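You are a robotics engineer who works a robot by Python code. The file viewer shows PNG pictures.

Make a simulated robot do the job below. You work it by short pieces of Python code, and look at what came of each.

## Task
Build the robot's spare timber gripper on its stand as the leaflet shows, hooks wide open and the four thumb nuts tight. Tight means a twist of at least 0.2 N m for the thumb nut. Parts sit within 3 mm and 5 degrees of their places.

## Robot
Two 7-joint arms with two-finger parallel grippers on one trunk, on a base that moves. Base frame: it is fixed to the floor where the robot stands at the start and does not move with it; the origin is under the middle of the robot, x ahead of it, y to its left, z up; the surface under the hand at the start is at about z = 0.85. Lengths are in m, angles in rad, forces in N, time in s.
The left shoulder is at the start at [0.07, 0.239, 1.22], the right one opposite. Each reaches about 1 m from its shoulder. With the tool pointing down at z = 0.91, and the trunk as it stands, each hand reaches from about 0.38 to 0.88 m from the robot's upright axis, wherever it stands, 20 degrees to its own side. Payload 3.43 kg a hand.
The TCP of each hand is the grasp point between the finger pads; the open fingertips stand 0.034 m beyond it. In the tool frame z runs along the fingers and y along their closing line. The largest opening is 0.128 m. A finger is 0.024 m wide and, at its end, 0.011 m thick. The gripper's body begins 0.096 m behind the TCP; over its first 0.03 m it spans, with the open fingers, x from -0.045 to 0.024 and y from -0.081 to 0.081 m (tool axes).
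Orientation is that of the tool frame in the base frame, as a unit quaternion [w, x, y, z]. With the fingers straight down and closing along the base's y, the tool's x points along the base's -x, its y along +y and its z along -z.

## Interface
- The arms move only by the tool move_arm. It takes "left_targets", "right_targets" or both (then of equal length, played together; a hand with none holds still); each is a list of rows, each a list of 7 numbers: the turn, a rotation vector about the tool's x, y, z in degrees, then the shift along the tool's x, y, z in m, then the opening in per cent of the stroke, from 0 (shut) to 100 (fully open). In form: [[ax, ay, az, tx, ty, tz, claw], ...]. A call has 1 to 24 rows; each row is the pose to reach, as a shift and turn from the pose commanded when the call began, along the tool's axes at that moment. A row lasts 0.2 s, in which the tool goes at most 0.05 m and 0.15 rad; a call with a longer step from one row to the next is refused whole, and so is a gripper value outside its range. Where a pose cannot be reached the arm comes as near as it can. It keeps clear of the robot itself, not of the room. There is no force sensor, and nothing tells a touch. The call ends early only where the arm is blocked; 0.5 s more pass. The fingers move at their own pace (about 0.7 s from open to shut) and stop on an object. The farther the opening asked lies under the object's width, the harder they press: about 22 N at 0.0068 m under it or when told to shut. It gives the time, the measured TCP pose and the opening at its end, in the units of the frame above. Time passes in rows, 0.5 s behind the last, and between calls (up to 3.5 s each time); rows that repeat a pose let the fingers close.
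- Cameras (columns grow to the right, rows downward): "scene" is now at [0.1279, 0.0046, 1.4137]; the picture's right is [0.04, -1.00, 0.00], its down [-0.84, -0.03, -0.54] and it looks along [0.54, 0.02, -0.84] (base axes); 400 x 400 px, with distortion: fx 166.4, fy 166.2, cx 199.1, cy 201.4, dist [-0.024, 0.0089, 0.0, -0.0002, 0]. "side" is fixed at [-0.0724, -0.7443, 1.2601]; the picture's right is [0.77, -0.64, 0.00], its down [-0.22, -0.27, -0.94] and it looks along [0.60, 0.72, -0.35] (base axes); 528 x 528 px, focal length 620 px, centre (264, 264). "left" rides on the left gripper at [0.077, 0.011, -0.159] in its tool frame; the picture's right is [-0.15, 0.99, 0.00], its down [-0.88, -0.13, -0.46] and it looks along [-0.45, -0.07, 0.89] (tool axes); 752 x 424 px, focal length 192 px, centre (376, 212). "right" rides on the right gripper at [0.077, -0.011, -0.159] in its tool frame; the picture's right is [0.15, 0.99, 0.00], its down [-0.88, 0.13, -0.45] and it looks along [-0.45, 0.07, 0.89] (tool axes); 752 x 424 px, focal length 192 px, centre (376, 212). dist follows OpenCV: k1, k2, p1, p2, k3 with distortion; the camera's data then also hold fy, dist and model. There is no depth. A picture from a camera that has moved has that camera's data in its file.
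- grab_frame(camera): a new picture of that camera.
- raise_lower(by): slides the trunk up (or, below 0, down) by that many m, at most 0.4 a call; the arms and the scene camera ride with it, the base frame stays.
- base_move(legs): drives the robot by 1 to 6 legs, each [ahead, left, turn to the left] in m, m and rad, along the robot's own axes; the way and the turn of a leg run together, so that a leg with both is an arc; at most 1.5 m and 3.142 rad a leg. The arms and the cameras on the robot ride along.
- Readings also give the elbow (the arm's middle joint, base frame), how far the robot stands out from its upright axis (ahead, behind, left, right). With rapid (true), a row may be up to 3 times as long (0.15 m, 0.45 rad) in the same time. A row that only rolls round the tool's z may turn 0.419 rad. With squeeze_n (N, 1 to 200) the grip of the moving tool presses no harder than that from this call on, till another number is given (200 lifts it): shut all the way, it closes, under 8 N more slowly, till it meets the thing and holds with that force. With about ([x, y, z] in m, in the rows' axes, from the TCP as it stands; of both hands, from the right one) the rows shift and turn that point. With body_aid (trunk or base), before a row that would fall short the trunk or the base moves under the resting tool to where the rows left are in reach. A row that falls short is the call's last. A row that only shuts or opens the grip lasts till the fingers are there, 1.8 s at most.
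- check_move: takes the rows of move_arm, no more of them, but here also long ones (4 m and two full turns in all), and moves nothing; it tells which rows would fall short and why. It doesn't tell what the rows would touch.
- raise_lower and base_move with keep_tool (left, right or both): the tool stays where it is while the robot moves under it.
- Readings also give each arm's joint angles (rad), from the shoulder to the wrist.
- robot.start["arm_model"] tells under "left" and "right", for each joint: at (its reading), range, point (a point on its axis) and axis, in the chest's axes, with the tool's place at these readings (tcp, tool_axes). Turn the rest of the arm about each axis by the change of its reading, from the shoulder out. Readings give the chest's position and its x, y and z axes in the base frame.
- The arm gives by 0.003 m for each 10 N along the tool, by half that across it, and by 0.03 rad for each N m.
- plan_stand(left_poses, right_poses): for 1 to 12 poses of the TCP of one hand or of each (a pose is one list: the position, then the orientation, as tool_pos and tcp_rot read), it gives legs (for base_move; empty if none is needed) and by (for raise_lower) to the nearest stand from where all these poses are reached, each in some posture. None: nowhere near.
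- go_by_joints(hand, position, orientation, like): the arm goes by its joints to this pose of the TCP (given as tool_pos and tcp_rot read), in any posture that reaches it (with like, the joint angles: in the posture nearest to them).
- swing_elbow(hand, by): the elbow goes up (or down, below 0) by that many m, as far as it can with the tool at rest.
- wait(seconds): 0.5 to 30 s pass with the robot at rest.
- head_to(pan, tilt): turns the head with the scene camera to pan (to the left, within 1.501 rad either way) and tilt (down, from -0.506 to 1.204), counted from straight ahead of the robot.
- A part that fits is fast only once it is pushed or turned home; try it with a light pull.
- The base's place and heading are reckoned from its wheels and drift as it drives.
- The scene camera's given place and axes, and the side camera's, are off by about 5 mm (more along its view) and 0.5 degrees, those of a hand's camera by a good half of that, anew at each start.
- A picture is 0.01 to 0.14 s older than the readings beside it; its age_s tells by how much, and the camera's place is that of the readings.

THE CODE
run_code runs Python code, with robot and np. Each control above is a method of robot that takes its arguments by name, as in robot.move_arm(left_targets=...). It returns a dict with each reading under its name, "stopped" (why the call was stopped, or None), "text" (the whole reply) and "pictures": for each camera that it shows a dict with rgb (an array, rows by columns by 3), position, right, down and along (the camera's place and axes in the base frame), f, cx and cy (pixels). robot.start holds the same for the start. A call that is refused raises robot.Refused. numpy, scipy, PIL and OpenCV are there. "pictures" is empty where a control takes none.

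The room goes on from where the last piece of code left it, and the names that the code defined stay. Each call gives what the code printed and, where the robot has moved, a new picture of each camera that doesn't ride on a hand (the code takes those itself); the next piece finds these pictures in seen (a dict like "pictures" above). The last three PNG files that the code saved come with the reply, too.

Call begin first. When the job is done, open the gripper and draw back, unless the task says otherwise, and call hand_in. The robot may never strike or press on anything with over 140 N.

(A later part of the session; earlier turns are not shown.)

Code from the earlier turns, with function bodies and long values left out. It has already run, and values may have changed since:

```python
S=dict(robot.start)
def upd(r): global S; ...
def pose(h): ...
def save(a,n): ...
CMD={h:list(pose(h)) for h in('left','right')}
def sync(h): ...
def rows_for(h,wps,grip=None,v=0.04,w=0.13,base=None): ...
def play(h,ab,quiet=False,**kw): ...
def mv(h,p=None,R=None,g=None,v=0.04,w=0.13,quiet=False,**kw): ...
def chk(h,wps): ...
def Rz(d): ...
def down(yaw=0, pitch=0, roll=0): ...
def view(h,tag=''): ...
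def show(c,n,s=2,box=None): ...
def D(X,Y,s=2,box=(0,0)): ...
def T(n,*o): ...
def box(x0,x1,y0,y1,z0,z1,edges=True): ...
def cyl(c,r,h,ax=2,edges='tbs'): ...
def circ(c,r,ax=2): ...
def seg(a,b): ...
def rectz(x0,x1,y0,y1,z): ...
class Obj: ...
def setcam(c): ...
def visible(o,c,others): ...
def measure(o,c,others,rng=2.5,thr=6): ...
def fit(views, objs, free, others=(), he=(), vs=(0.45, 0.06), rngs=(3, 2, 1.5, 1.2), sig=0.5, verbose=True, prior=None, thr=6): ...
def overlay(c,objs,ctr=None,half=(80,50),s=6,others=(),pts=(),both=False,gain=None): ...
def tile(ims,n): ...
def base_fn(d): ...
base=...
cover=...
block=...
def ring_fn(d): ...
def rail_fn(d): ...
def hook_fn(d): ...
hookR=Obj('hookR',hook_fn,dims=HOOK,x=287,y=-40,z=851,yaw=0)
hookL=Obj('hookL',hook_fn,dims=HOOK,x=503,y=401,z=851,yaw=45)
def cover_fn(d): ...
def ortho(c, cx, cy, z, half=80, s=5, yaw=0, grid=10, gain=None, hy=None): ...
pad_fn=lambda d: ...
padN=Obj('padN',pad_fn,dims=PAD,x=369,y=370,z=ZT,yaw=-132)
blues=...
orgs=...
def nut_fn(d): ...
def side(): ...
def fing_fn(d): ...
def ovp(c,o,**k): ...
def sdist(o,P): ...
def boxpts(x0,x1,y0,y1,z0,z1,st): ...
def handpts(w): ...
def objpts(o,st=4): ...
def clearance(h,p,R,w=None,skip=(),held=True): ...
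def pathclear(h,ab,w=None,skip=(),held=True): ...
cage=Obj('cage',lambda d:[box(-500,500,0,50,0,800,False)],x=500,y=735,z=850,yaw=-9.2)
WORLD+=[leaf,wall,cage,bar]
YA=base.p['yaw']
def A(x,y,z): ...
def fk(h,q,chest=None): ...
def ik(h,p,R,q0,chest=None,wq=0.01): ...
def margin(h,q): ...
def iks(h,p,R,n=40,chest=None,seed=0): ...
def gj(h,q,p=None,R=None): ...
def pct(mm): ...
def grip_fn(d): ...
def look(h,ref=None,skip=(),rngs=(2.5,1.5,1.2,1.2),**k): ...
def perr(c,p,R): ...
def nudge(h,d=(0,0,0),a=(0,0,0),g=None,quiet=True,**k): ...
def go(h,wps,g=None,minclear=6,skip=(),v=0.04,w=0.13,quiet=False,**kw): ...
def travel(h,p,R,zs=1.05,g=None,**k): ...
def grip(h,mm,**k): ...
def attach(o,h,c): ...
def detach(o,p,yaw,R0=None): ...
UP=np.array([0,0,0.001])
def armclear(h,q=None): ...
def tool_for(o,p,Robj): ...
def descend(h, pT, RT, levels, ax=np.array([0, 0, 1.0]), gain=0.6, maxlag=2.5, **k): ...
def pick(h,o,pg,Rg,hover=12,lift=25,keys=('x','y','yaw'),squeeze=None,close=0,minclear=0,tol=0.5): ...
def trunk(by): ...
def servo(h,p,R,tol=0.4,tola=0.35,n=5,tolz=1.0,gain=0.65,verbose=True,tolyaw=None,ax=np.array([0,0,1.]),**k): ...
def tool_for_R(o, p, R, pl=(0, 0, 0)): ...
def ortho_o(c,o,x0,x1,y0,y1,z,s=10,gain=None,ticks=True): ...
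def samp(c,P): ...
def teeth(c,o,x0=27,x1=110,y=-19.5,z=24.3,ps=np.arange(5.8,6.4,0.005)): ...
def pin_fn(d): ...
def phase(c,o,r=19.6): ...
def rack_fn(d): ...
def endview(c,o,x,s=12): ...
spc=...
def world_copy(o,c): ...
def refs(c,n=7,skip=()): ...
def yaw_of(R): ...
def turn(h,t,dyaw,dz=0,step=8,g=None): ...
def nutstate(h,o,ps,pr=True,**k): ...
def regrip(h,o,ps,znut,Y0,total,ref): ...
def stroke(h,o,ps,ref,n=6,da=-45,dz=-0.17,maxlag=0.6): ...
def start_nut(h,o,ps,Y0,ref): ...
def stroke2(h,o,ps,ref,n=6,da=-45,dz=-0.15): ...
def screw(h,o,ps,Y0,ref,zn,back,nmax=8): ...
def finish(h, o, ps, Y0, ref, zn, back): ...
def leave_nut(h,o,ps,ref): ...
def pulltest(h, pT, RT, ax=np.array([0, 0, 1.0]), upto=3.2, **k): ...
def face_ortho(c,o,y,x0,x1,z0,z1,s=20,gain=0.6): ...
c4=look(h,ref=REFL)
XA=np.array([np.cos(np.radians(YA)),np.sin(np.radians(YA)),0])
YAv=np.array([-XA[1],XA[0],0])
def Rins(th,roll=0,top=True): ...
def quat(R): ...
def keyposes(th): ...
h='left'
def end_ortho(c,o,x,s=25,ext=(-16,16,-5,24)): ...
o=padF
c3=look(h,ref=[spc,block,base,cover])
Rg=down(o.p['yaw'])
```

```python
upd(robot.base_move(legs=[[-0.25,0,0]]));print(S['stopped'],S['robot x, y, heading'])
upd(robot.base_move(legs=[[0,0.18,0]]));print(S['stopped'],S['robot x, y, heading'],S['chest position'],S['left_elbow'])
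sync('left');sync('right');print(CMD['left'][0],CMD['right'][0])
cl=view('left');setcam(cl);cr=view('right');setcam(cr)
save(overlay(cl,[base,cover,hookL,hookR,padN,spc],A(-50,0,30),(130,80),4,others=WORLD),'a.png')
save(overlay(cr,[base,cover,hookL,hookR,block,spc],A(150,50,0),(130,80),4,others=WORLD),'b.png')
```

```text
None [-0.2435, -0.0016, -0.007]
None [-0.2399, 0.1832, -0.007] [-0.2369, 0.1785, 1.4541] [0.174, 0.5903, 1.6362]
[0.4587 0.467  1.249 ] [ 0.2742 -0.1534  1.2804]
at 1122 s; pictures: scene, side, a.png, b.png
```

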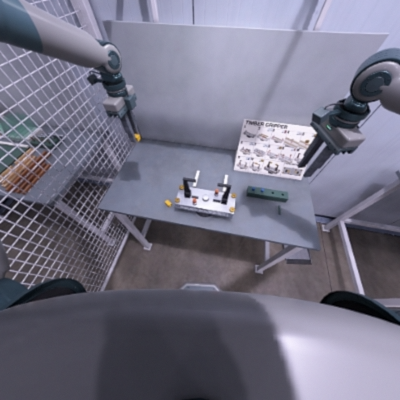

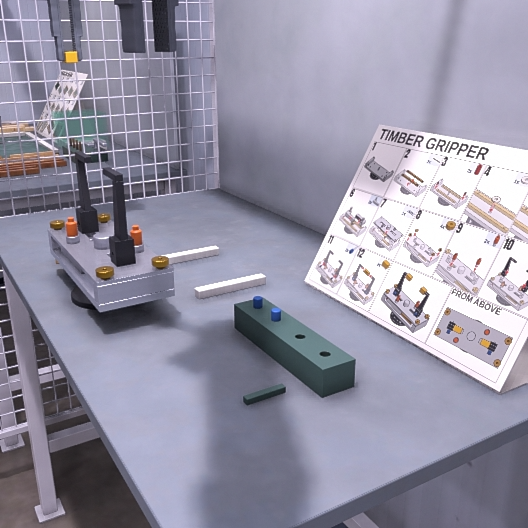

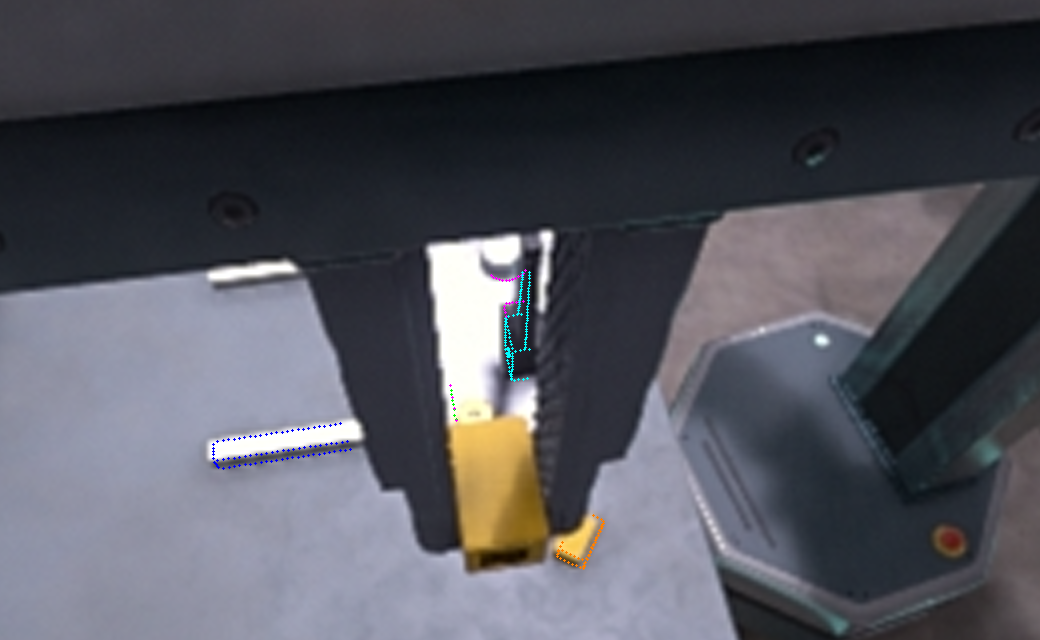

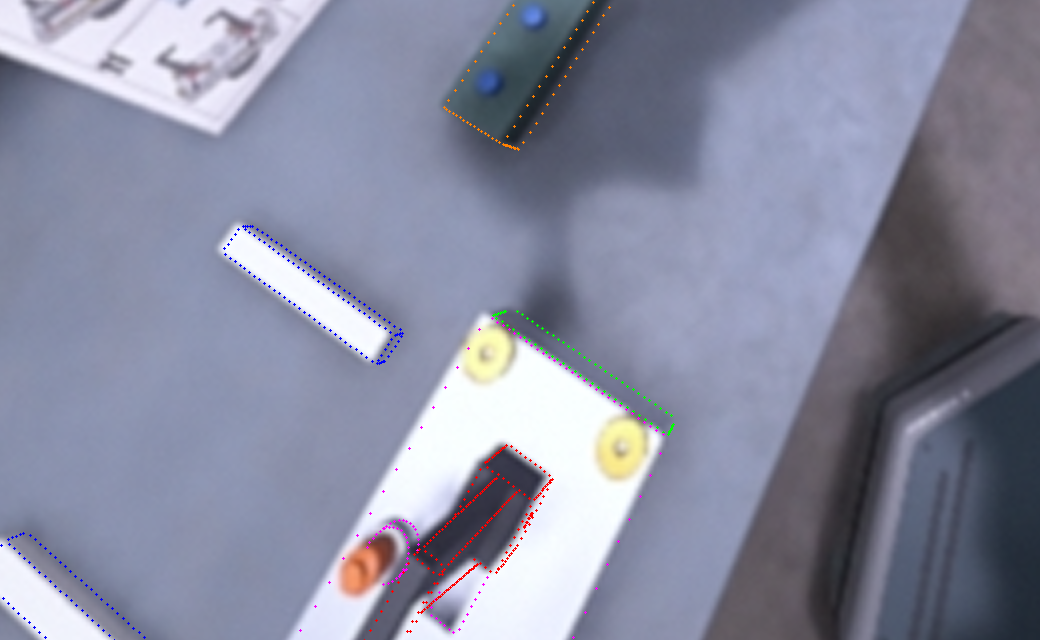

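```python
h='right'
REFA=[base,cover,spc,block,hookR,hookL,orgs[0],orgs[1],padN]+blues
def rereg(views,refs_,it=3,apply=True):
    tot=np.zeros(4)
    for k in range(it):
        Pa=[];Pb=[]
        for c in views:
            c.pop('TP0',None) if False else None
            setcam(c);c['dv'][:]=0
            fit([c],refs_,{},others=WORLD,vs=(4,0.15) if k==0 else (2,0.08),rngs=(5,4,3,2,1.5,1.2) if k==0 else (2,1.5,1.2),verbose=False,sig=0.8)
            P=np.vstack([(lambda r:r[0][r[3]])(visible(o,c,WORLD)) for o in refs_ if o.frame=='w'])
            w=1/np.linalg.norm(P-c['position'],axis=1)**2;idx=np.random.RandomState(0).choice(len(P),100,p=w/w.sum());P=P[idx]
            Pa.append(P);Pb.append((P-c['TP'])@c['TR']@c['TR0'].T+c['TP0'])
        a=np.vstack(Pa);b=np.vstack(Pb);ca_,cb_=a.mean(0),b.mean(0);x=a-ca_;y=b-cb_
        th=np.arctan2((x[:,0]*y[:,1]-x[:,1]*y[:,0]).sum(),(x[:,0]*y[:,0]+x[:,1]*y[:,1]).sum());Rm=Rz(np.degrees(th))
        cb_[2]=ca_[2]+0*(cb_[2]-ca_[2])
        print('shift',np.round((b.mean(0)-ca_)*1000,2),'yaw %.3f'%np.degrees(th),'per view',[np.round((pb-((pa-ca_)@Rm.T+cb_)).mean(0)*1000,2) for pa,pb in zip(Pa,Pb)])
        if apply: moveworld(Rm,cb_-Rm@ca_)
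    for c in views: c['dv'][:]=0;setcam(c)
TW=[np.eye(3),np.zeros(3)]
def moveworld(Rm,t):
    global YA,XA,YAv
    th=np.degrees(np.arctan2(Rm[1,0],Rm[0,0]))
    for o in WORLD:
        if o.frame!='w': continue
        p=Rm@o.local()[0]+t;o.p.update(x=p[0]*1000,y=p[1]*1000)
        if np.allclose(o.R0,np.eye(3)): o.p['yaw']+=th
        else: o.R0=Rm@o.R0
    TW[0]=Rm@TW[0];TW[1]=Rm@TW[1]+t
    YA=base.p['yaw'];XA=np.array([np.cos(np.radians(YA)),np.sin(np.radians(YA)),0]);YAv=np.array([-XA[1],XA[0],0])
_side0=side
def side():
    c=_side0();P=TW[0]@c['position']+TW[1];R=TW[0]@np.stack([c['right'],c['down'],c['along']],1)
    c['P0']=P;c['R0']=R;c['dv']=np.zeros(6);setcam(c);return c
print(YA,base.p,np.allclose(base.R0,np.eye(3)))
V=[]
for p,R in (((0.36,-0.10,1.13),down(-80)),((0.40,-0.10,1.0),down(-30)),((0.36,0.0,1.14),down(30)),((0.33,0.17,1.15),down(0)),((0.33,0.17,1.15),down(-90))):
    go(h,[(np.r_[CMD[h][0][:2],max(p[2],CMD[h][0][2])],CMD[h][1]),(np.array(p),R)],minclear=20,quiet=True);V.append(view(h))
rereg(V,REFA)
print(base.p)
c=V[3];fit([c],REFA,{},others=WORLD,verbose=True,rngs=(2,1.5,1.2),sig=0.8);print(c['dv'])
save(overlay(c,REFA,A(0,0,30),(160,90),4,others=WORLD),'a.png')
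s=side();save(overlay(s,REFA,A(100,50,30),(180,110),4,others=WORLD),'b.png')
```

```text
-99.18720529408739 {'x': np.float64(348.96935850360774), 'y': np.float64(167.86640433440627), 'z': np.float64(902.0901390153767), 'yaw': np.float64(-99.18720529408739), 'rx': 0, 'ry': 0} True
shift [ 3.17 -2.38  0.39] yaw -0.140 per view [array([ 0.27, -0.12,  1.19]), array([-0.22, -0.3 , -0.34]), array([ 0.21, -0.38, -0.26]), array([-0.1 ,  0.84,  0.11]), array([-0.17, -0.04,  1.22])]
shift [ 0.09 -0.05  0.3 ] yaw -0.001 per view [array([ 0.19, -0.03,  0.83]), array([ 0.03, -0.46, -0.18]), array([ 0.11, -0.34, -0.25]), array([-0.14,  0.79,  0.05]), array([-0.19,  0.04,  1.06])]
shift [ 0.01 -0.    0.3 ] yaw -0.001 per view [array([ 0.18, -0.03,  0.83]), array([ 0.04, -0.46, -0.18]), array([ 0.11, -0.33, -0.27]), array([-0.15,  0.79,  0.05]), array([-0.19,  0.04,  1.05])]
{'x': np.float64(352.41210482900067), 'y': np.float64(165.47723089609406), 'z': np.float64(902.0901390153767), 'yaw': np.float64(-99.32889091095096), 'rx': 0, 'ry': 0}
n 1296 med|r| 0.25
[ 0.0765 -0.6338 -0.0636 -0.0329 -0.0186  0.0152]
at 1135 s; pictures: scene, side, a.png, b.png
```

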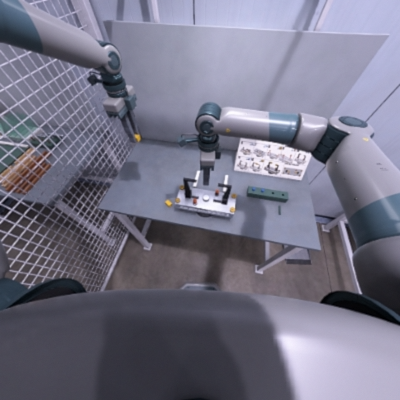

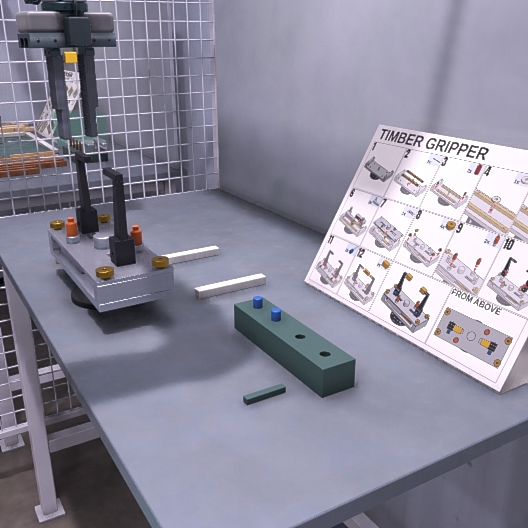

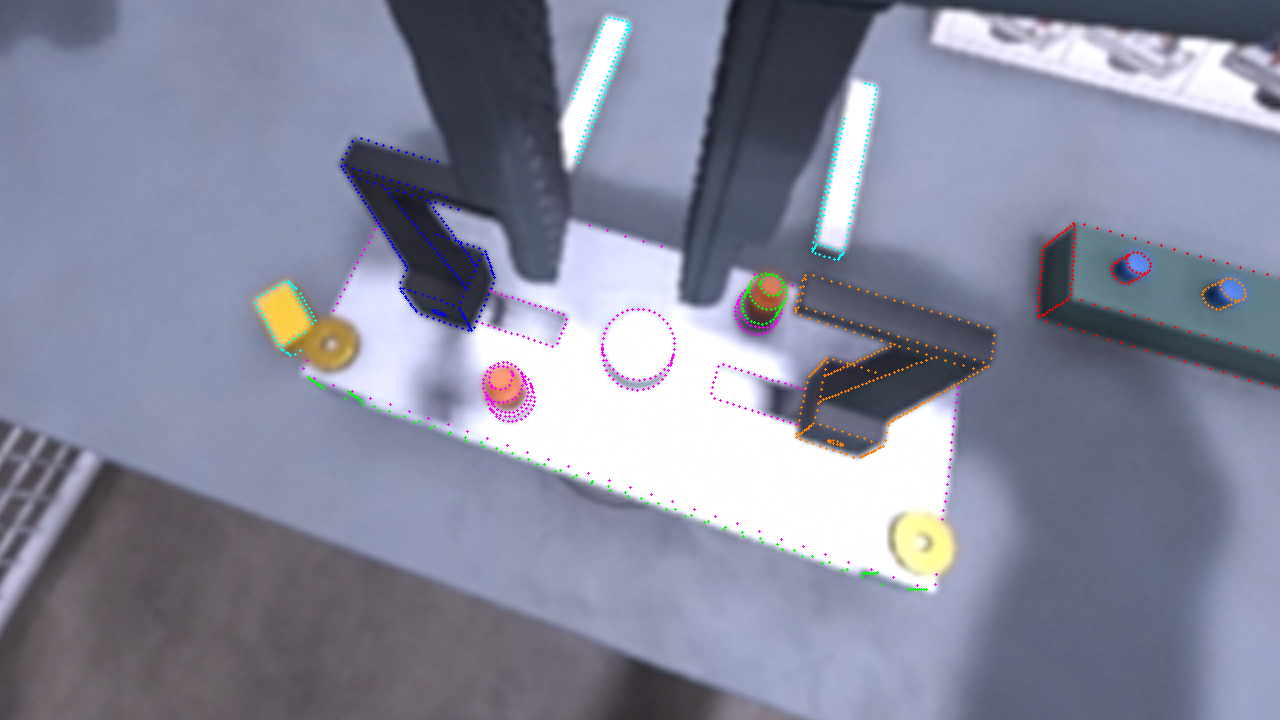

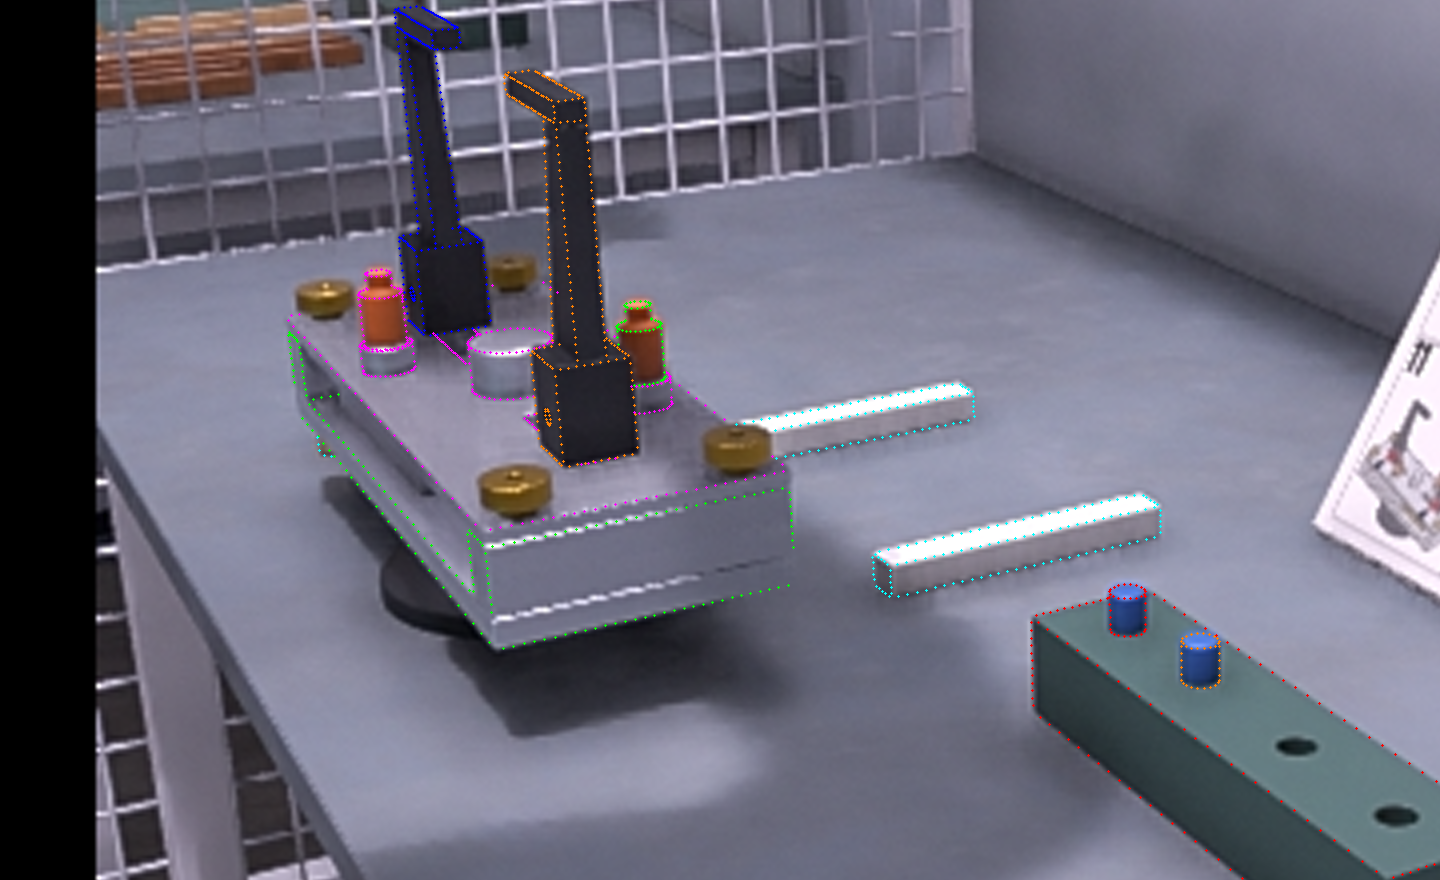

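```python
print(S['right_joint angles'])
th=45
Rt=Rins(th,0,True);Rl=down(YA+90,90-th)
def tcp_head(P,R): return P-0.027*R[:,2]
pk=tcp_head(blues[1].W((0,0,10)),Rl)
pf=np.array([0.27,-0.10,1.02])
for sg in (1,-1):
    W=[(np.array([0.30,-0.08,1.14]),down(-60,20)),(pk+60*UP,Rl),(pk,Rl),(pk+60*UP,Rl),(pf,Rl),(pf,Rl@Rz(sg*90)),(pf,Rl@Rz(sg*179.9)),(tcp_head(A(94.8,-75,51),Rt),Rt),(tcp_head(A(94.8,-24,51),Rt),Rt),(tcp_head(A(94.8,-110,70),Rt),Rt),(tcp_head(A(-94.8,-110,70),Rt),Rt),(tcp_head(A(-94.8,-70,51),Rt),Rt),(tcp_head(A(-94.8,-24,51),Rt),Rt)]
    print(sg,chk(h,W)['text'])
for nm,p,R in (('pick',pk,Rl),('R',tcp_head(A(94.8,-45,51),Rt),Rt),('L',tcp_head(A(-94.8,-45,51),Rt),Rt)):
    Q=iks(h,p,R,n=60);seenb=set()
    for q in Q:
        b=(q[5]>0,q[4]>0,q[0]>0.8)
        if b in seenb: continue
        seenb.add(b);print(nm,np.round(q,2),'m %.2f'%margin(h,q).min(),'elbow',np.round(fk(h,q)[2][3],2))
```

```text
[1.41, 0.3, -1.539, 1.721, -1.73, 1.58, -0.154]
1 right hand would fall short: row 2, 3, 4, 5, 6, 7, 8, 9, 10 (row 2: joint 5 at its end (1 is at the shoulder); short by 0.017 m and 0.07 rad; another posture of the arm reaches the last pose; with body_aid the robot looks for a place from which the rows are in reach)
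-1 right hand would fall short: row 2, 3, 4, 5, 6, 7, 8, 9, 10, 11 (row 2: joint 5 at its end (1 is at the shoulder); short by 0.017 m and 0.07 rad; another posture of the arm reaches the last pose; with body_aid the robot looks for a place from which the rows are in reach)
pick [ 0.33  0.6  -0.66  1.63  0.07 -0.99  0.92] m 0.89 elbow [-0.03 -0.29  1.12]
pick [ 0.17  0.02  0.14  1.63 -0.02 -1.01  0.02] m 0.42 elbow [-0.07 -0.07  1.04]
pick [ 1.35  0.64 -2.39  1.63  0.09 -0.89  2.24] m 0.18 elbow [ 0.17 -0.3   1.36]
pick [ 1.43 -0.31  2.54  1.63 -0.06 -0.86 -2.34] m 0.02 elbow [0.23 0.05 1.37]
R [ 0.13  0.24 -0.81  2.06 -0.39 -1.52 -2.19] m 0.46 elbow [-0.1  -0.14  1.04]
R [ 0.87  0.46 -1.75  2.06  0.03 -1.7  -1.3 ] m 0.31 elbow [ 0.13 -0.22  1.19]
R [ 0.08  0.2  -0.74  2.06  2.73  1.49  0.88] m 0.14 elbow [-0.11 -0.12  1.04]
R [ 1.38  0.19 -2.41  2.06 -2.79  1.56  2.52] m 0.07 elbow [ 0.24 -0.12  1.35]
L [ 0.42 -0.05 -1.13  1.65 -0.4  -1.64 -1.91] m 0.35 elbow [ 0.01 -0.01  1.07]
L [ 0.23 -0.17 -0.9   1.65  2.54  1.51  0.99] m 0.24 elbow [-0.06  0.04  1.05]
L [ 1.41 -0.24 -2.36  1.65 -2.46  1.43  2.49] m 0.16 elbow [0.23 0.06 1.37]
at 1135 s; pictures: scene, side
```

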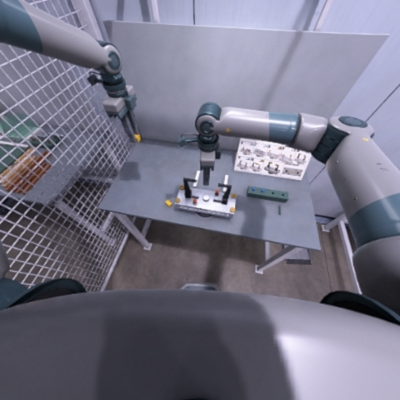

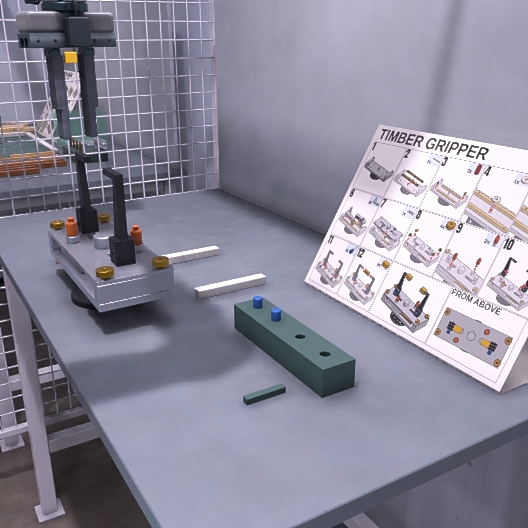

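```python
go(h,[(np.array([0.30,0.0,1.2]),down(-70)),(np.array([0.25,-0.2,1.22]),down(-40,15))])
q0=np.array(S['right_joint angles']);print(q0)
pe=np.array([0.36,-0.18,1.17]);Re=down(YA+90,55)
q1,e=ik(h,pe,Re,np.array([0.6,0.8,-0.9,1.8,0.07,-1.3,0.9]));print(np.round(q1,2),e,fk(h,q1)[2][3])
for t in np.linspace(0,1,9):
    p_,R_,pts,_=fk(h,q0+(q1-q0)*t);print(np.round(p_,2),np.round(pts[3],2),np.round(pts[5],2))
```

```text
clear [(52.4, 'hookR'), (62.7, 'hookL'), (148.3, 'org0')]
right at [ 0.2484 -0.1999  1.2191] err mm [-1.6  0.1 -0.9] deg [-0.18  0.25 -0.16] w 0.0302
[ 1.522  1.183 -1.536  2.29  -1.848  1.637 -1.347]
[ 0.49  1.   -0.71  2.28  0.22 -1.37  1.14] 3.6059914494711266e-06 [-0.038  -0.4095  1.2468]
[ 0.24 -0.2   1.22] [ 0.01 -0.45  1.45] [ 0.2  -0.16  1.45]
[ 0.22 -0.08  1.21] [ 0.02 -0.44  1.43] [ 0.2  -0.15  1.43]
[0.21 0.02 1.25] [ 0.02 -0.44  1.4 ] [ 0.2  -0.15  1.42]
[0.22 0.08 1.33] [ 0.02 -0.43  1.38] [ 0.2  -0.14  1.4 ]
[0.27 0.08 1.39] [ 0.02 -0.43  1.35] [ 0.19 -0.14  1.38]
[0.34 0.04 1.41] [ 0.01 -0.42  1.32] [ 0.19 -0.14  1.36]
[ 0.4  -0.04  1.37] [-0.   -0.42  1.3 ] [ 0.18 -0.14  1.34]
[ 0.41 -0.12  1.28] [-0.02 -0.41  1.27] [ 0.18 -0.14  1.32]
[ 0.36 -0.18  1.17] [-0.04 -0.41  1.25] [ 0.17 -0.15  1.31]
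at 1139 s; pictures: scene, side
```

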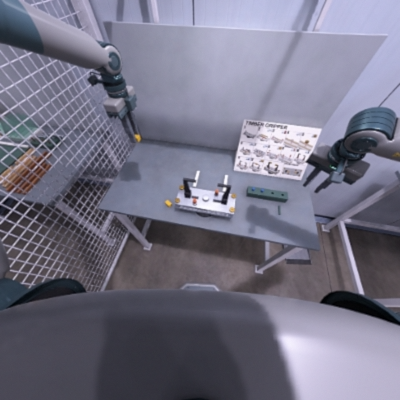

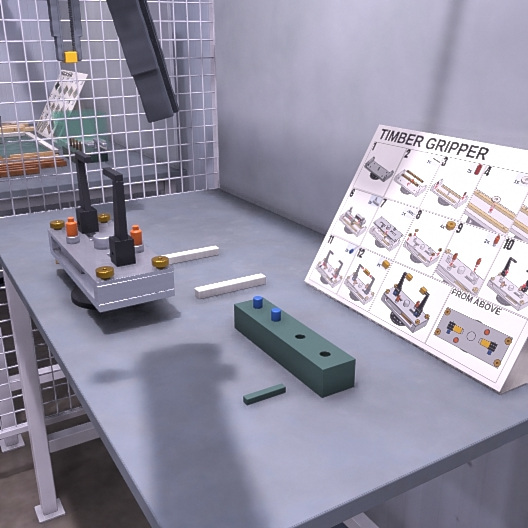

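```python
for t in (0.35,0.68):
    gj(h,q0+(q1-q0)*t)
gj(h,q1,pe,Re)
for sg in (1,-1):
    W=[(pk+60*UP,Rl),(pk,Rl),(pk+60*UP,Rl),(pf,Rl),(pf,Rl@Rz(sg*90)),(pf,Rl@Rz(sg*179.9)),(tcp_head(A(94.8,-75,51),Rt),Rt),(tcp_head(A(94.8,-24,51),Rt),Rt),(tcp_head(A(94.8,-110,70),Rt),Rt),(tcp_head(A(-94.8,-110,70),Rt),Rt),(tcp_head(A(-94.8,-70,51),Rt),Rt),(tcp_head(A(-94.8,-24,51),Rt),Rt)]
    print(sg,chk(h,W)['text'])
```

```text
right [0.215 0.074 1.312] [1.145, 1.127, -1.222, 2.311, -1.141, 0.592, -0.449] elbow [0.0231, -0.43, 1.3808] out [0.769, 0.299, 0.499, 0.689]
right [0.368 0.006 1.399] [1.014, 1.114, -1.215, 2.304, -0.618, -0.471, 0.585] elbow [0.0141, -0.4306, 1.351] out [0.769, 0.299, 0.499, 0.686]
right [ 0.36  -0.18   1.168] [0.459, 0.995, -0.67, 2.302, 0.229, -1.372, 1.129] elbow [-0.0449, -0.4068, 1.2399] out [0.769, 0.299, 0.499, 0.672]
1 right hand would fall short: row 7, 8, 9, 10, 11, 12 (row 7: the arm would meet the robot's body; short by 0.194 m and 0.017 rad; another posture of the arm reaches the last pose; with body_aid the robot looks for a place from which the rows are in reach)
-1 right hand would fall short: row 7, 8, 9, 10, 11, 12 (row 7: the arm would meet the robot's body; short by 0.019 m and 0.576 rad; another posture of the arm reaches the last pose; with body_aid the robot looks for a place from which the rows are in reach)
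at 1146 s; pictures: scene, side
```

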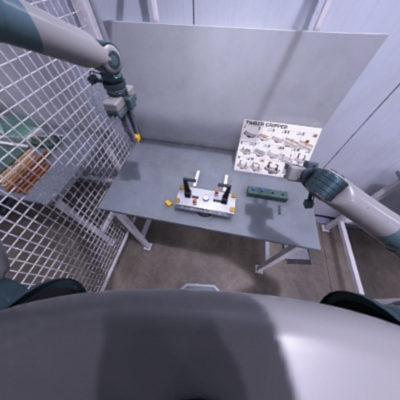

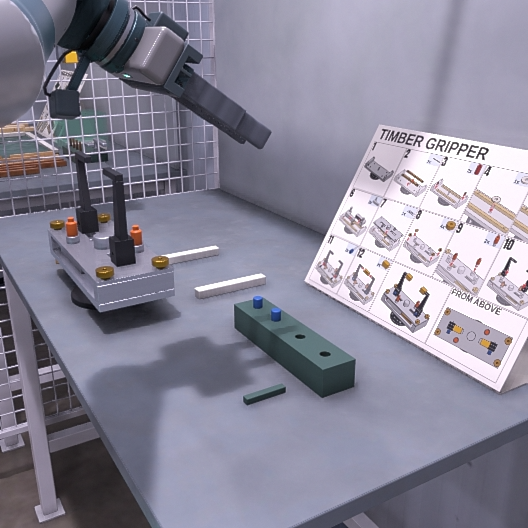

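```python
pf=np.array([0.29,-0.12,1.04])
go(h,[(pf,Rl)],g=pct(50))
print(S['right_joint angles'])
go(h,[(pf,Rl@Rz(90))],minclear=15);print(S['right_joint angles'])
go(h,[(pf,Rt)],minclear=15);print(S['right_joint angles'],S['right_elbow'])
W=[(tcp_head(A(94.8,-100,70),Rt),Rt),(tcp_head(A(94.8,-75,51),Rt),Rt),(tcp_head(A(94.8,-24,51),Rt),Rt),(tcp_head(A(94.8,-100,70),Rt),Rt),(tcp_head(A(-94.8,-100,70),Rt),Rt),(tcp_head(A(-94.8,-70,51),Rt),Rt),(tcp_head(A(-94.8,-24,51),Rt),Rt)]
print(chk(h,W)['text'])
```

```text
clear [(126.3, 'nut0'), (126.3, 'nut3'), (126.6, 'hookR')]
right at [ 0.2894 -0.1191  1.0398] err mm [-0.6  0.9 -0.2] deg [-0.01 -0.2   0.02] w 0.0500
[0.284, 0.86, -0.803, 2.286, 0.066, -1.428, 1.19]
clear [(125.5, 'hookR'), (125.9, 'nut0'), (126.7, 'nut3')]
right at [ 0.2913 -0.1199  1.0389] err mm [ 1.3  0.1 -1.1] deg [-0.01 -0.05  0.02] w 0.0500
[-0.009, 0.457, -0.257, 2.283, 0.023, -1.454, 2.185]
clear [(125.4, 'nut3'), (125.5, 'hookR'), (125.9, 'nut0')]
right at [ 0.2901 -0.1185  1.0396] err mm [ 0.1  1.5 -0.4] deg [-0.13  0.17  0.08] w 0.0500
[-0.019, -0.155, 0.225, 2.283, -0.052, -1.442, 2.991] [-0.1509, -0.0013, 1.0316]
right hand would fall short: row 1, 2, 3, 4, 5, 6, 7 (row 1: the arm would meet the robot's body; short by 0.214 m and 0.0 rad; another posture of the arm reaches the last pose; with body_aid the robot looks for a place from which the rows are in reach)
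at 1154 s; pictures: scene, side
```

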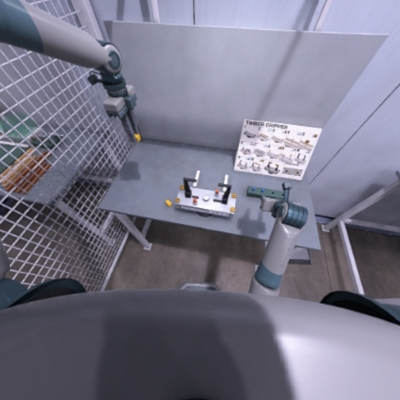

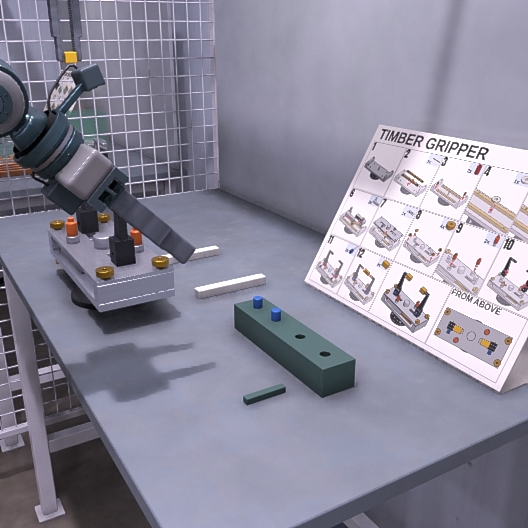

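```python
for a in (90,0,-90,-180):
    go(h,[(pf,Rl@Rz(a))],minclear=15,quiet=True);print(S['right_joint angles'],S['right_elbow'])
print(chk(h,W)['text'])
```

```text
[-0.035, 0.353, -0.159, 2.285, 0.016, -1.457, 2.047] [-0.1561, -0.1999, 1.0494]
[0.216, 0.81, -0.7, 2.285, 0.063, -1.436, 1.105] [-0.0828, -0.3546, 1.1565]
[0.592, 0.979, -1.215, 2.283, 0.084, -1.407, -0.11] [-0.0195, -0.3968, 1.2428]
[0.942, 1.007, -1.655, 2.286, 0.093, -1.386, -1.443] [0.0278, -0.4034, 1.3021]
every row is in reach
at 1168 s; pictures: scene, side
```

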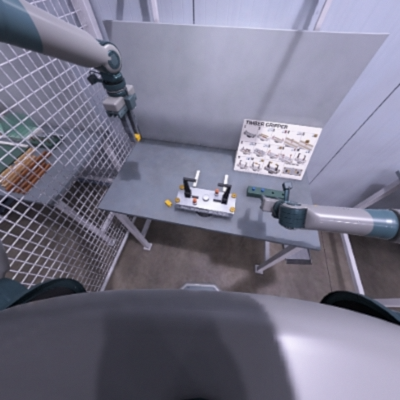

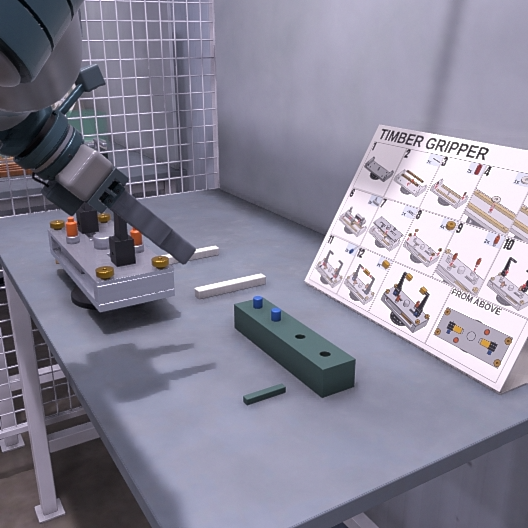

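```python
REFP=[base,cover,spc,block,hookR,hookL,orgs[0],orgs[1]]
go(h,[(tcp_head(A(94.8,-110,75),Rt),Rt),(tcp_head(A(94.8,-62,51),Rt),Rt)],g=pct(24))
print(S['right_joint angles'],S['right_elbow'],armclear(h))
c1=look(h,ref=REFP);print(c1['dv'])
save(overlay(c1,REFP,None,None,2,others=WORLD),'a.png')
save(overlay(c1,[hookR,cover],A(94.8,-15,51),(35,30),10,both=True,others=WORLD,gain=0.6),'b.png')
```

```text
clear [(8.4, 'cover'), (12.0, 'nut3'), (17.1, 'base')]
right at [0.2564 0.086  0.973 ] err mm [-0.6  0.9  0.8] deg [-0.15 -0.04  0.08] w 0.0243
[0.798, 0.466, -1.693, 2.107, -0.03, -1.752, -1.354] [0.1067, -0.2228, 1.1766] [(152, 'hookR'), (173, 'cover'), (179, 'base')]
[ 0.7918 -0.0202 -0.5196  0.0262  0.0471 -0.0593]
at 1171 s; pictures: scene, side, a.png, b.png
```

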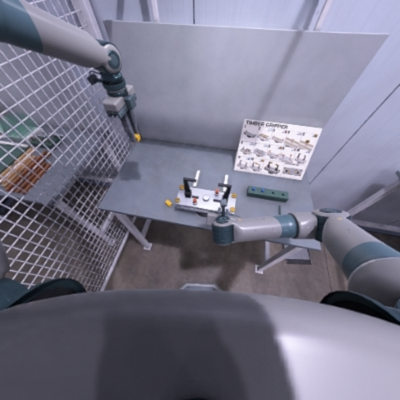

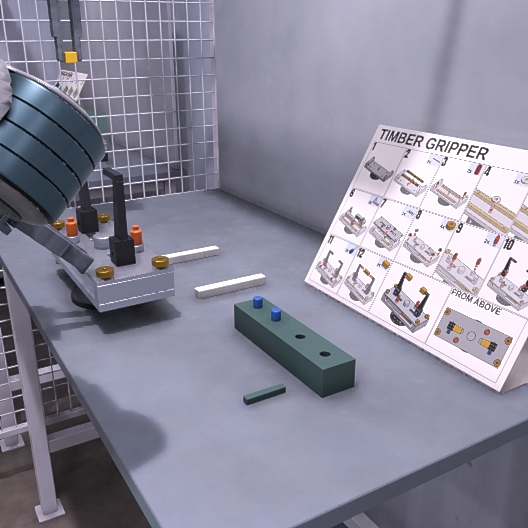

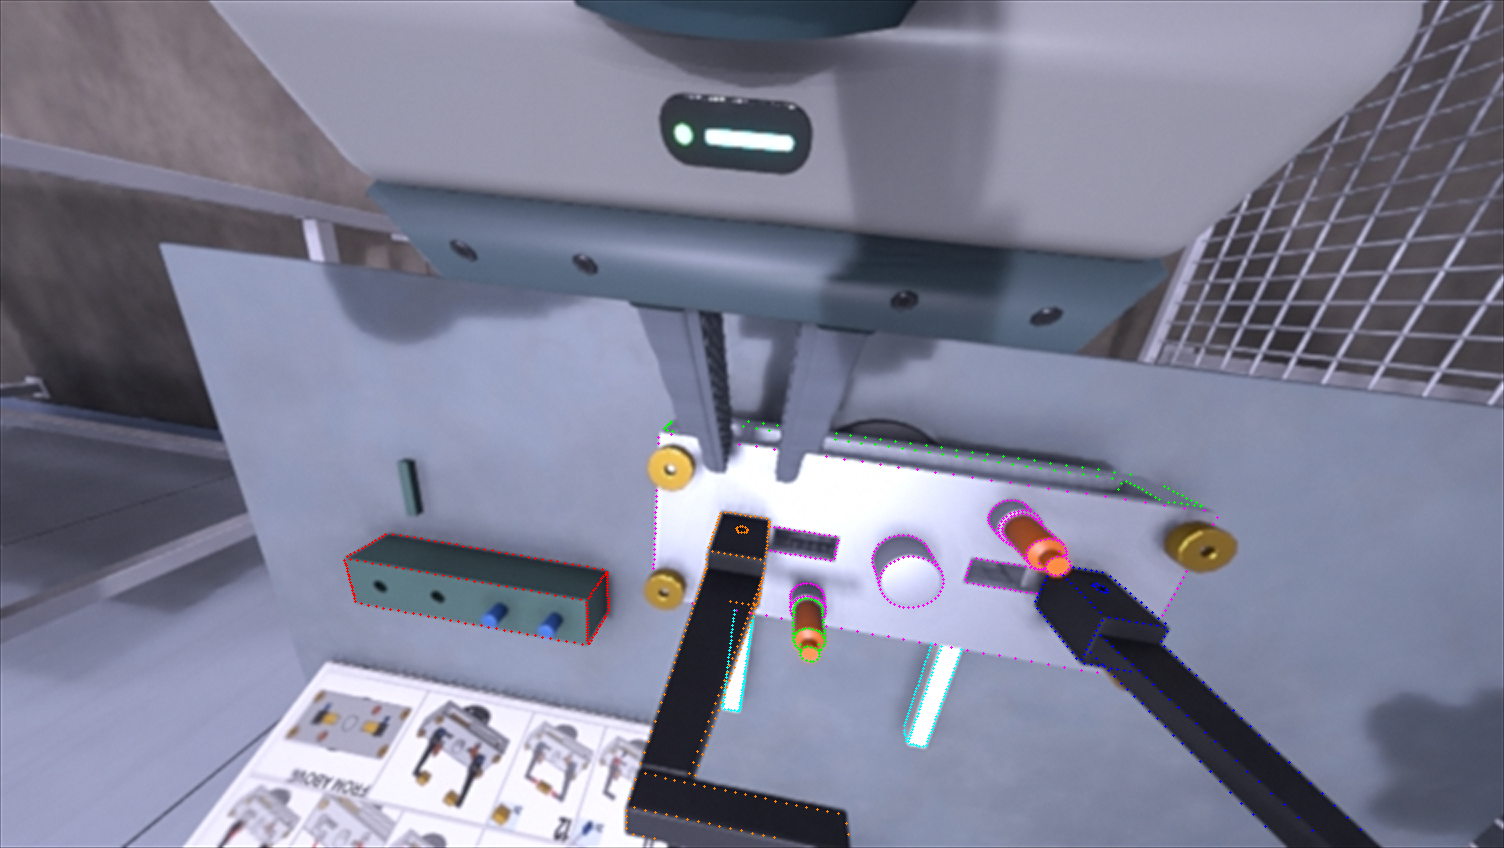

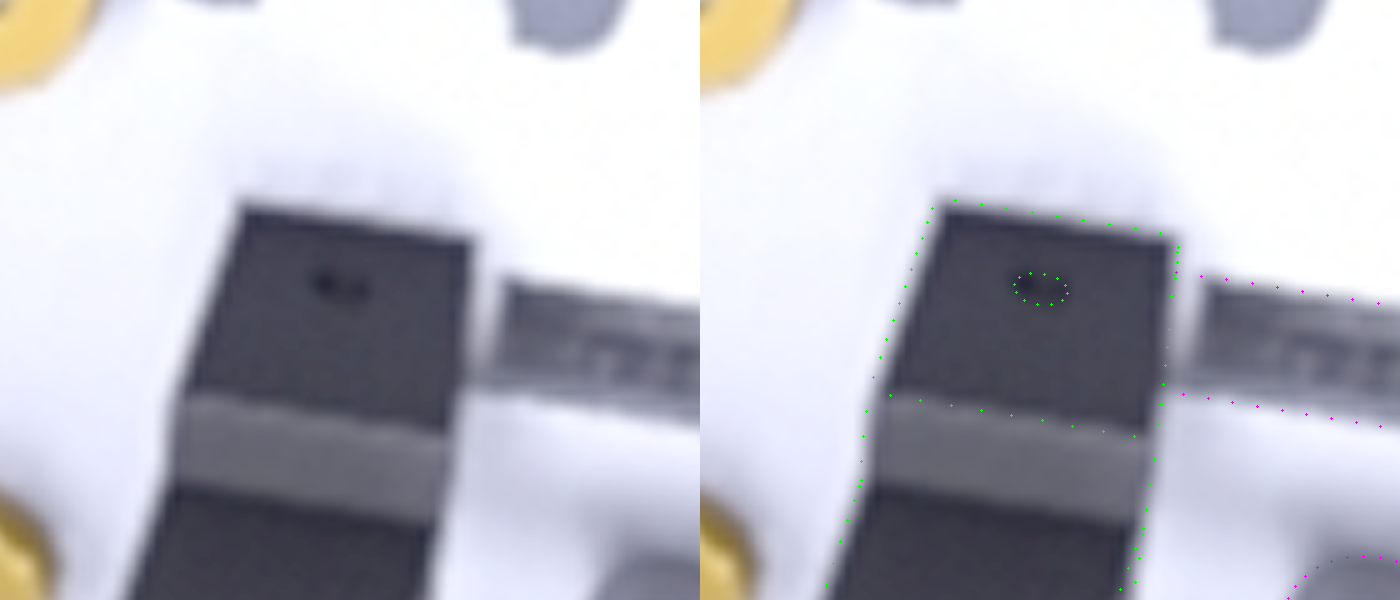

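```python
go(h,[(tcp_head(A(94.8,-110,85),Rt),Rt),(tcp_head(A(-94.8,-110,85),Rt),Rt),(tcp_head(A(-94.8,-62,52),Rt),Rt)])
print(S['right_joint angles'],S['right_elbow'],armclear(h))
c2=look(h,ref=REFP);print(c2['dv'])
s=side();save(overlay(s,[hookL,hookR],A(0,-30,60),(80,60),6,others=WORLD),'c.png')
pr=tcp_head(A(0,-140,95),Rt)
go(h,[(tcp_head(A(-94.8,-120,85),Rt),Rt),(pr,Rt),(pr,Rt@Rz(90)),(pr,Rt@Rz(180))],g=pct(70),minclear=6)
print(S['right_joint angles'],S['right_elbow'])
go(h,[(tcp_head(A(-94.8,-75,72),Rl),Rl)])
c3=look(h,ref=REFP);print(c3['dv'])
go(h,[(tcp_head(A(-94.8,-110,90),Rl),Rl),(tcp_head(A(94.8,-110,90),Rl),Rl),(tcp_head(A(94.8,-75,72),Rl),Rl)])
c4=look(h,ref=REFP);print(c4['dv'])
save(np.vstack([overlay(c,[k,cover],k.W((0,0,15)),(35,22),10,both=True,others=WORLD,gain=0.6) for c,k in ((c2,hookL),(c3,hookL),(c4,hookR))]),'b.png')
```

```text
clear [(9.2, 'cover'), (12.1, 'nut2'), (15.5, 'org1')]
right at [0.2867 0.2729 0.973 ] err mm [-1.1  0.7 -0.2] deg [-0.15 -0.04  0.08] w 0.0243
[0.806, 0.026, -1.637, 1.7, 0.028, -1.782, -1.391] [0.1332, -0.0381, 1.155] [(147, 'hookR'), (155, 'hookL'), (173, 'cover')]
[ 0.2087 -0.1048 -0.0928  0.0864  0.0566 -0.0095]
Traceback (most recent call last):
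  File "code143", line 6, in <module>
    go(h,[(tcp_head(A(-94.8,-120,85),Rt),Rt),(pr,Rt),(pr,Rt@Rz(90)),(pr,Rt@Rz(180))],g=pct(70),minclear=6)
    ~~^^^^^^^^^^^^^^^^^^^^^^^^^^^^^^^^^^^^^^^^^^^^^^^^^^^^^^^^^^^^^^^^^^^^^^^^^^^^^^^^^^^^^^^^^^^^^^^^^^^^
RuntimeError: right hand would fall short: row 16, 17 (row 16: joint 2, 3, 7 at its end (1 is at the shoulder); short by 0.001 m and 0.262 rad; another posture of the arm reaches the last pose; with body_aid the robot looks for a place from which the rows are in reach)
at 1174 s; pictures: scene, side, c.png
```

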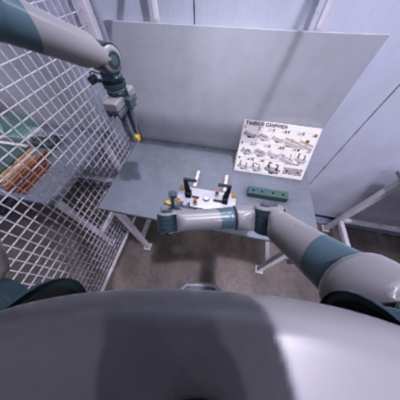

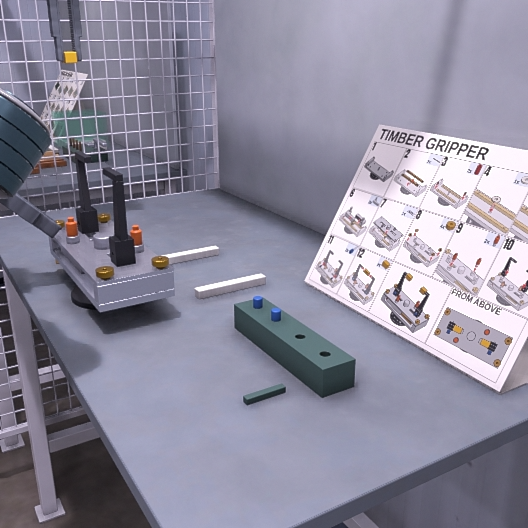

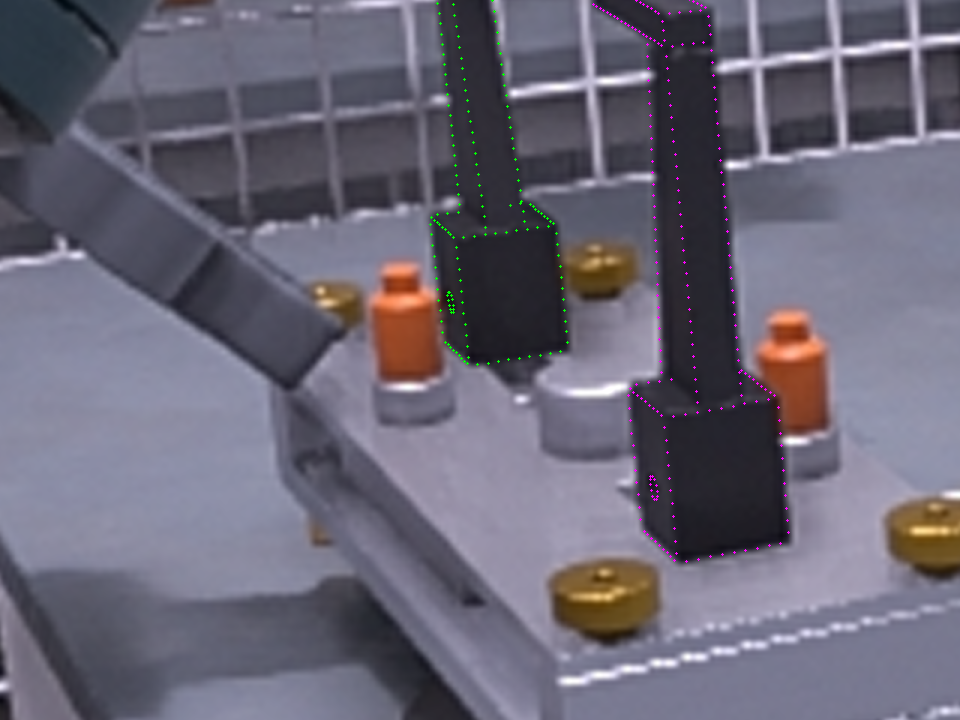

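```python
pr=tcp_head(A(40,-130,95),Rt)
go(h,[(tcp_head(A(-94.8,-120,85),Rt),Rt),(pr,Rt)],g=pct(70))
def roll(h,p,R0,angs,**k):
    for a in angs: go(h,[(p,R0@Rz(a))],quiet=True,**k)
    print(S[h+'_joint angles'],S[h+'_elbow'])
roll(h,pr,Rt,(90,180),minclear=15)
go(h,[(tcp_head(A(-94.8,-110,95),Rl),Rl),(tcp_head(A(-94.8,-75,85),Rl),Rl)])
c3=look(h,ref=REFP);print(c3['dv'])
go(h,[(tcp_head(A(-94.8,-110,95),Rl),Rl),(tcp_head(A(94.8,-110,95),Rl),Rl),(tcp_head(A(94.8,-75,85),Rl),Rl)])
c4=look(h,ref=REFP);print(c4['dv'])
save(np.vstack([overlay(c,[k,cover],k.W((0,0,15)),(35,22),10,both=True,others=WORLD,gain=0.6) for c,k in ((c2,hookL),(c3,hookL),(c4,hookR))]),'b.png')
```

```text
clear [(11.7, 'org1'), (13.0, 'nut2'), (18.7, 'cover')]
right at [0.1999 0.1483 1.0154] err mm [ 1.1 -1.9 -0.8] deg [-0.25 -0.03  0.04] w 0.0697
[-0.138, -0.066, -0.744, 2.203, -0.703, -1.532, 0.653] [-0.2092, -0.0059, 1.0298]
clear [(23.2, 'org1'), (34.9, 'nut2'), (40.6, 'cover')]
right at [0.2747 0.2719 1.0064] err mm [-0.2 -2.4  0.2] deg [-0.02 -0.31  0.02] w 0.0697
[ 0.1065 -0.1062 -0.1055  0.1036  0.0224 -0.0364]
clear [(34.7, 'org1'), (34.8, 'nut3'), (43.5, 'cover')]
right at [0.2456 0.0872 1.0047] err mm [ 1.4  0.  -1.5] deg [-0.05  0.06 -0.13] w 0.0697
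[-0.1497  0.4153  0.1431  0.0219  0.0127  0.018 ]
at 1188 s; pictures: scene, side, b.png
```

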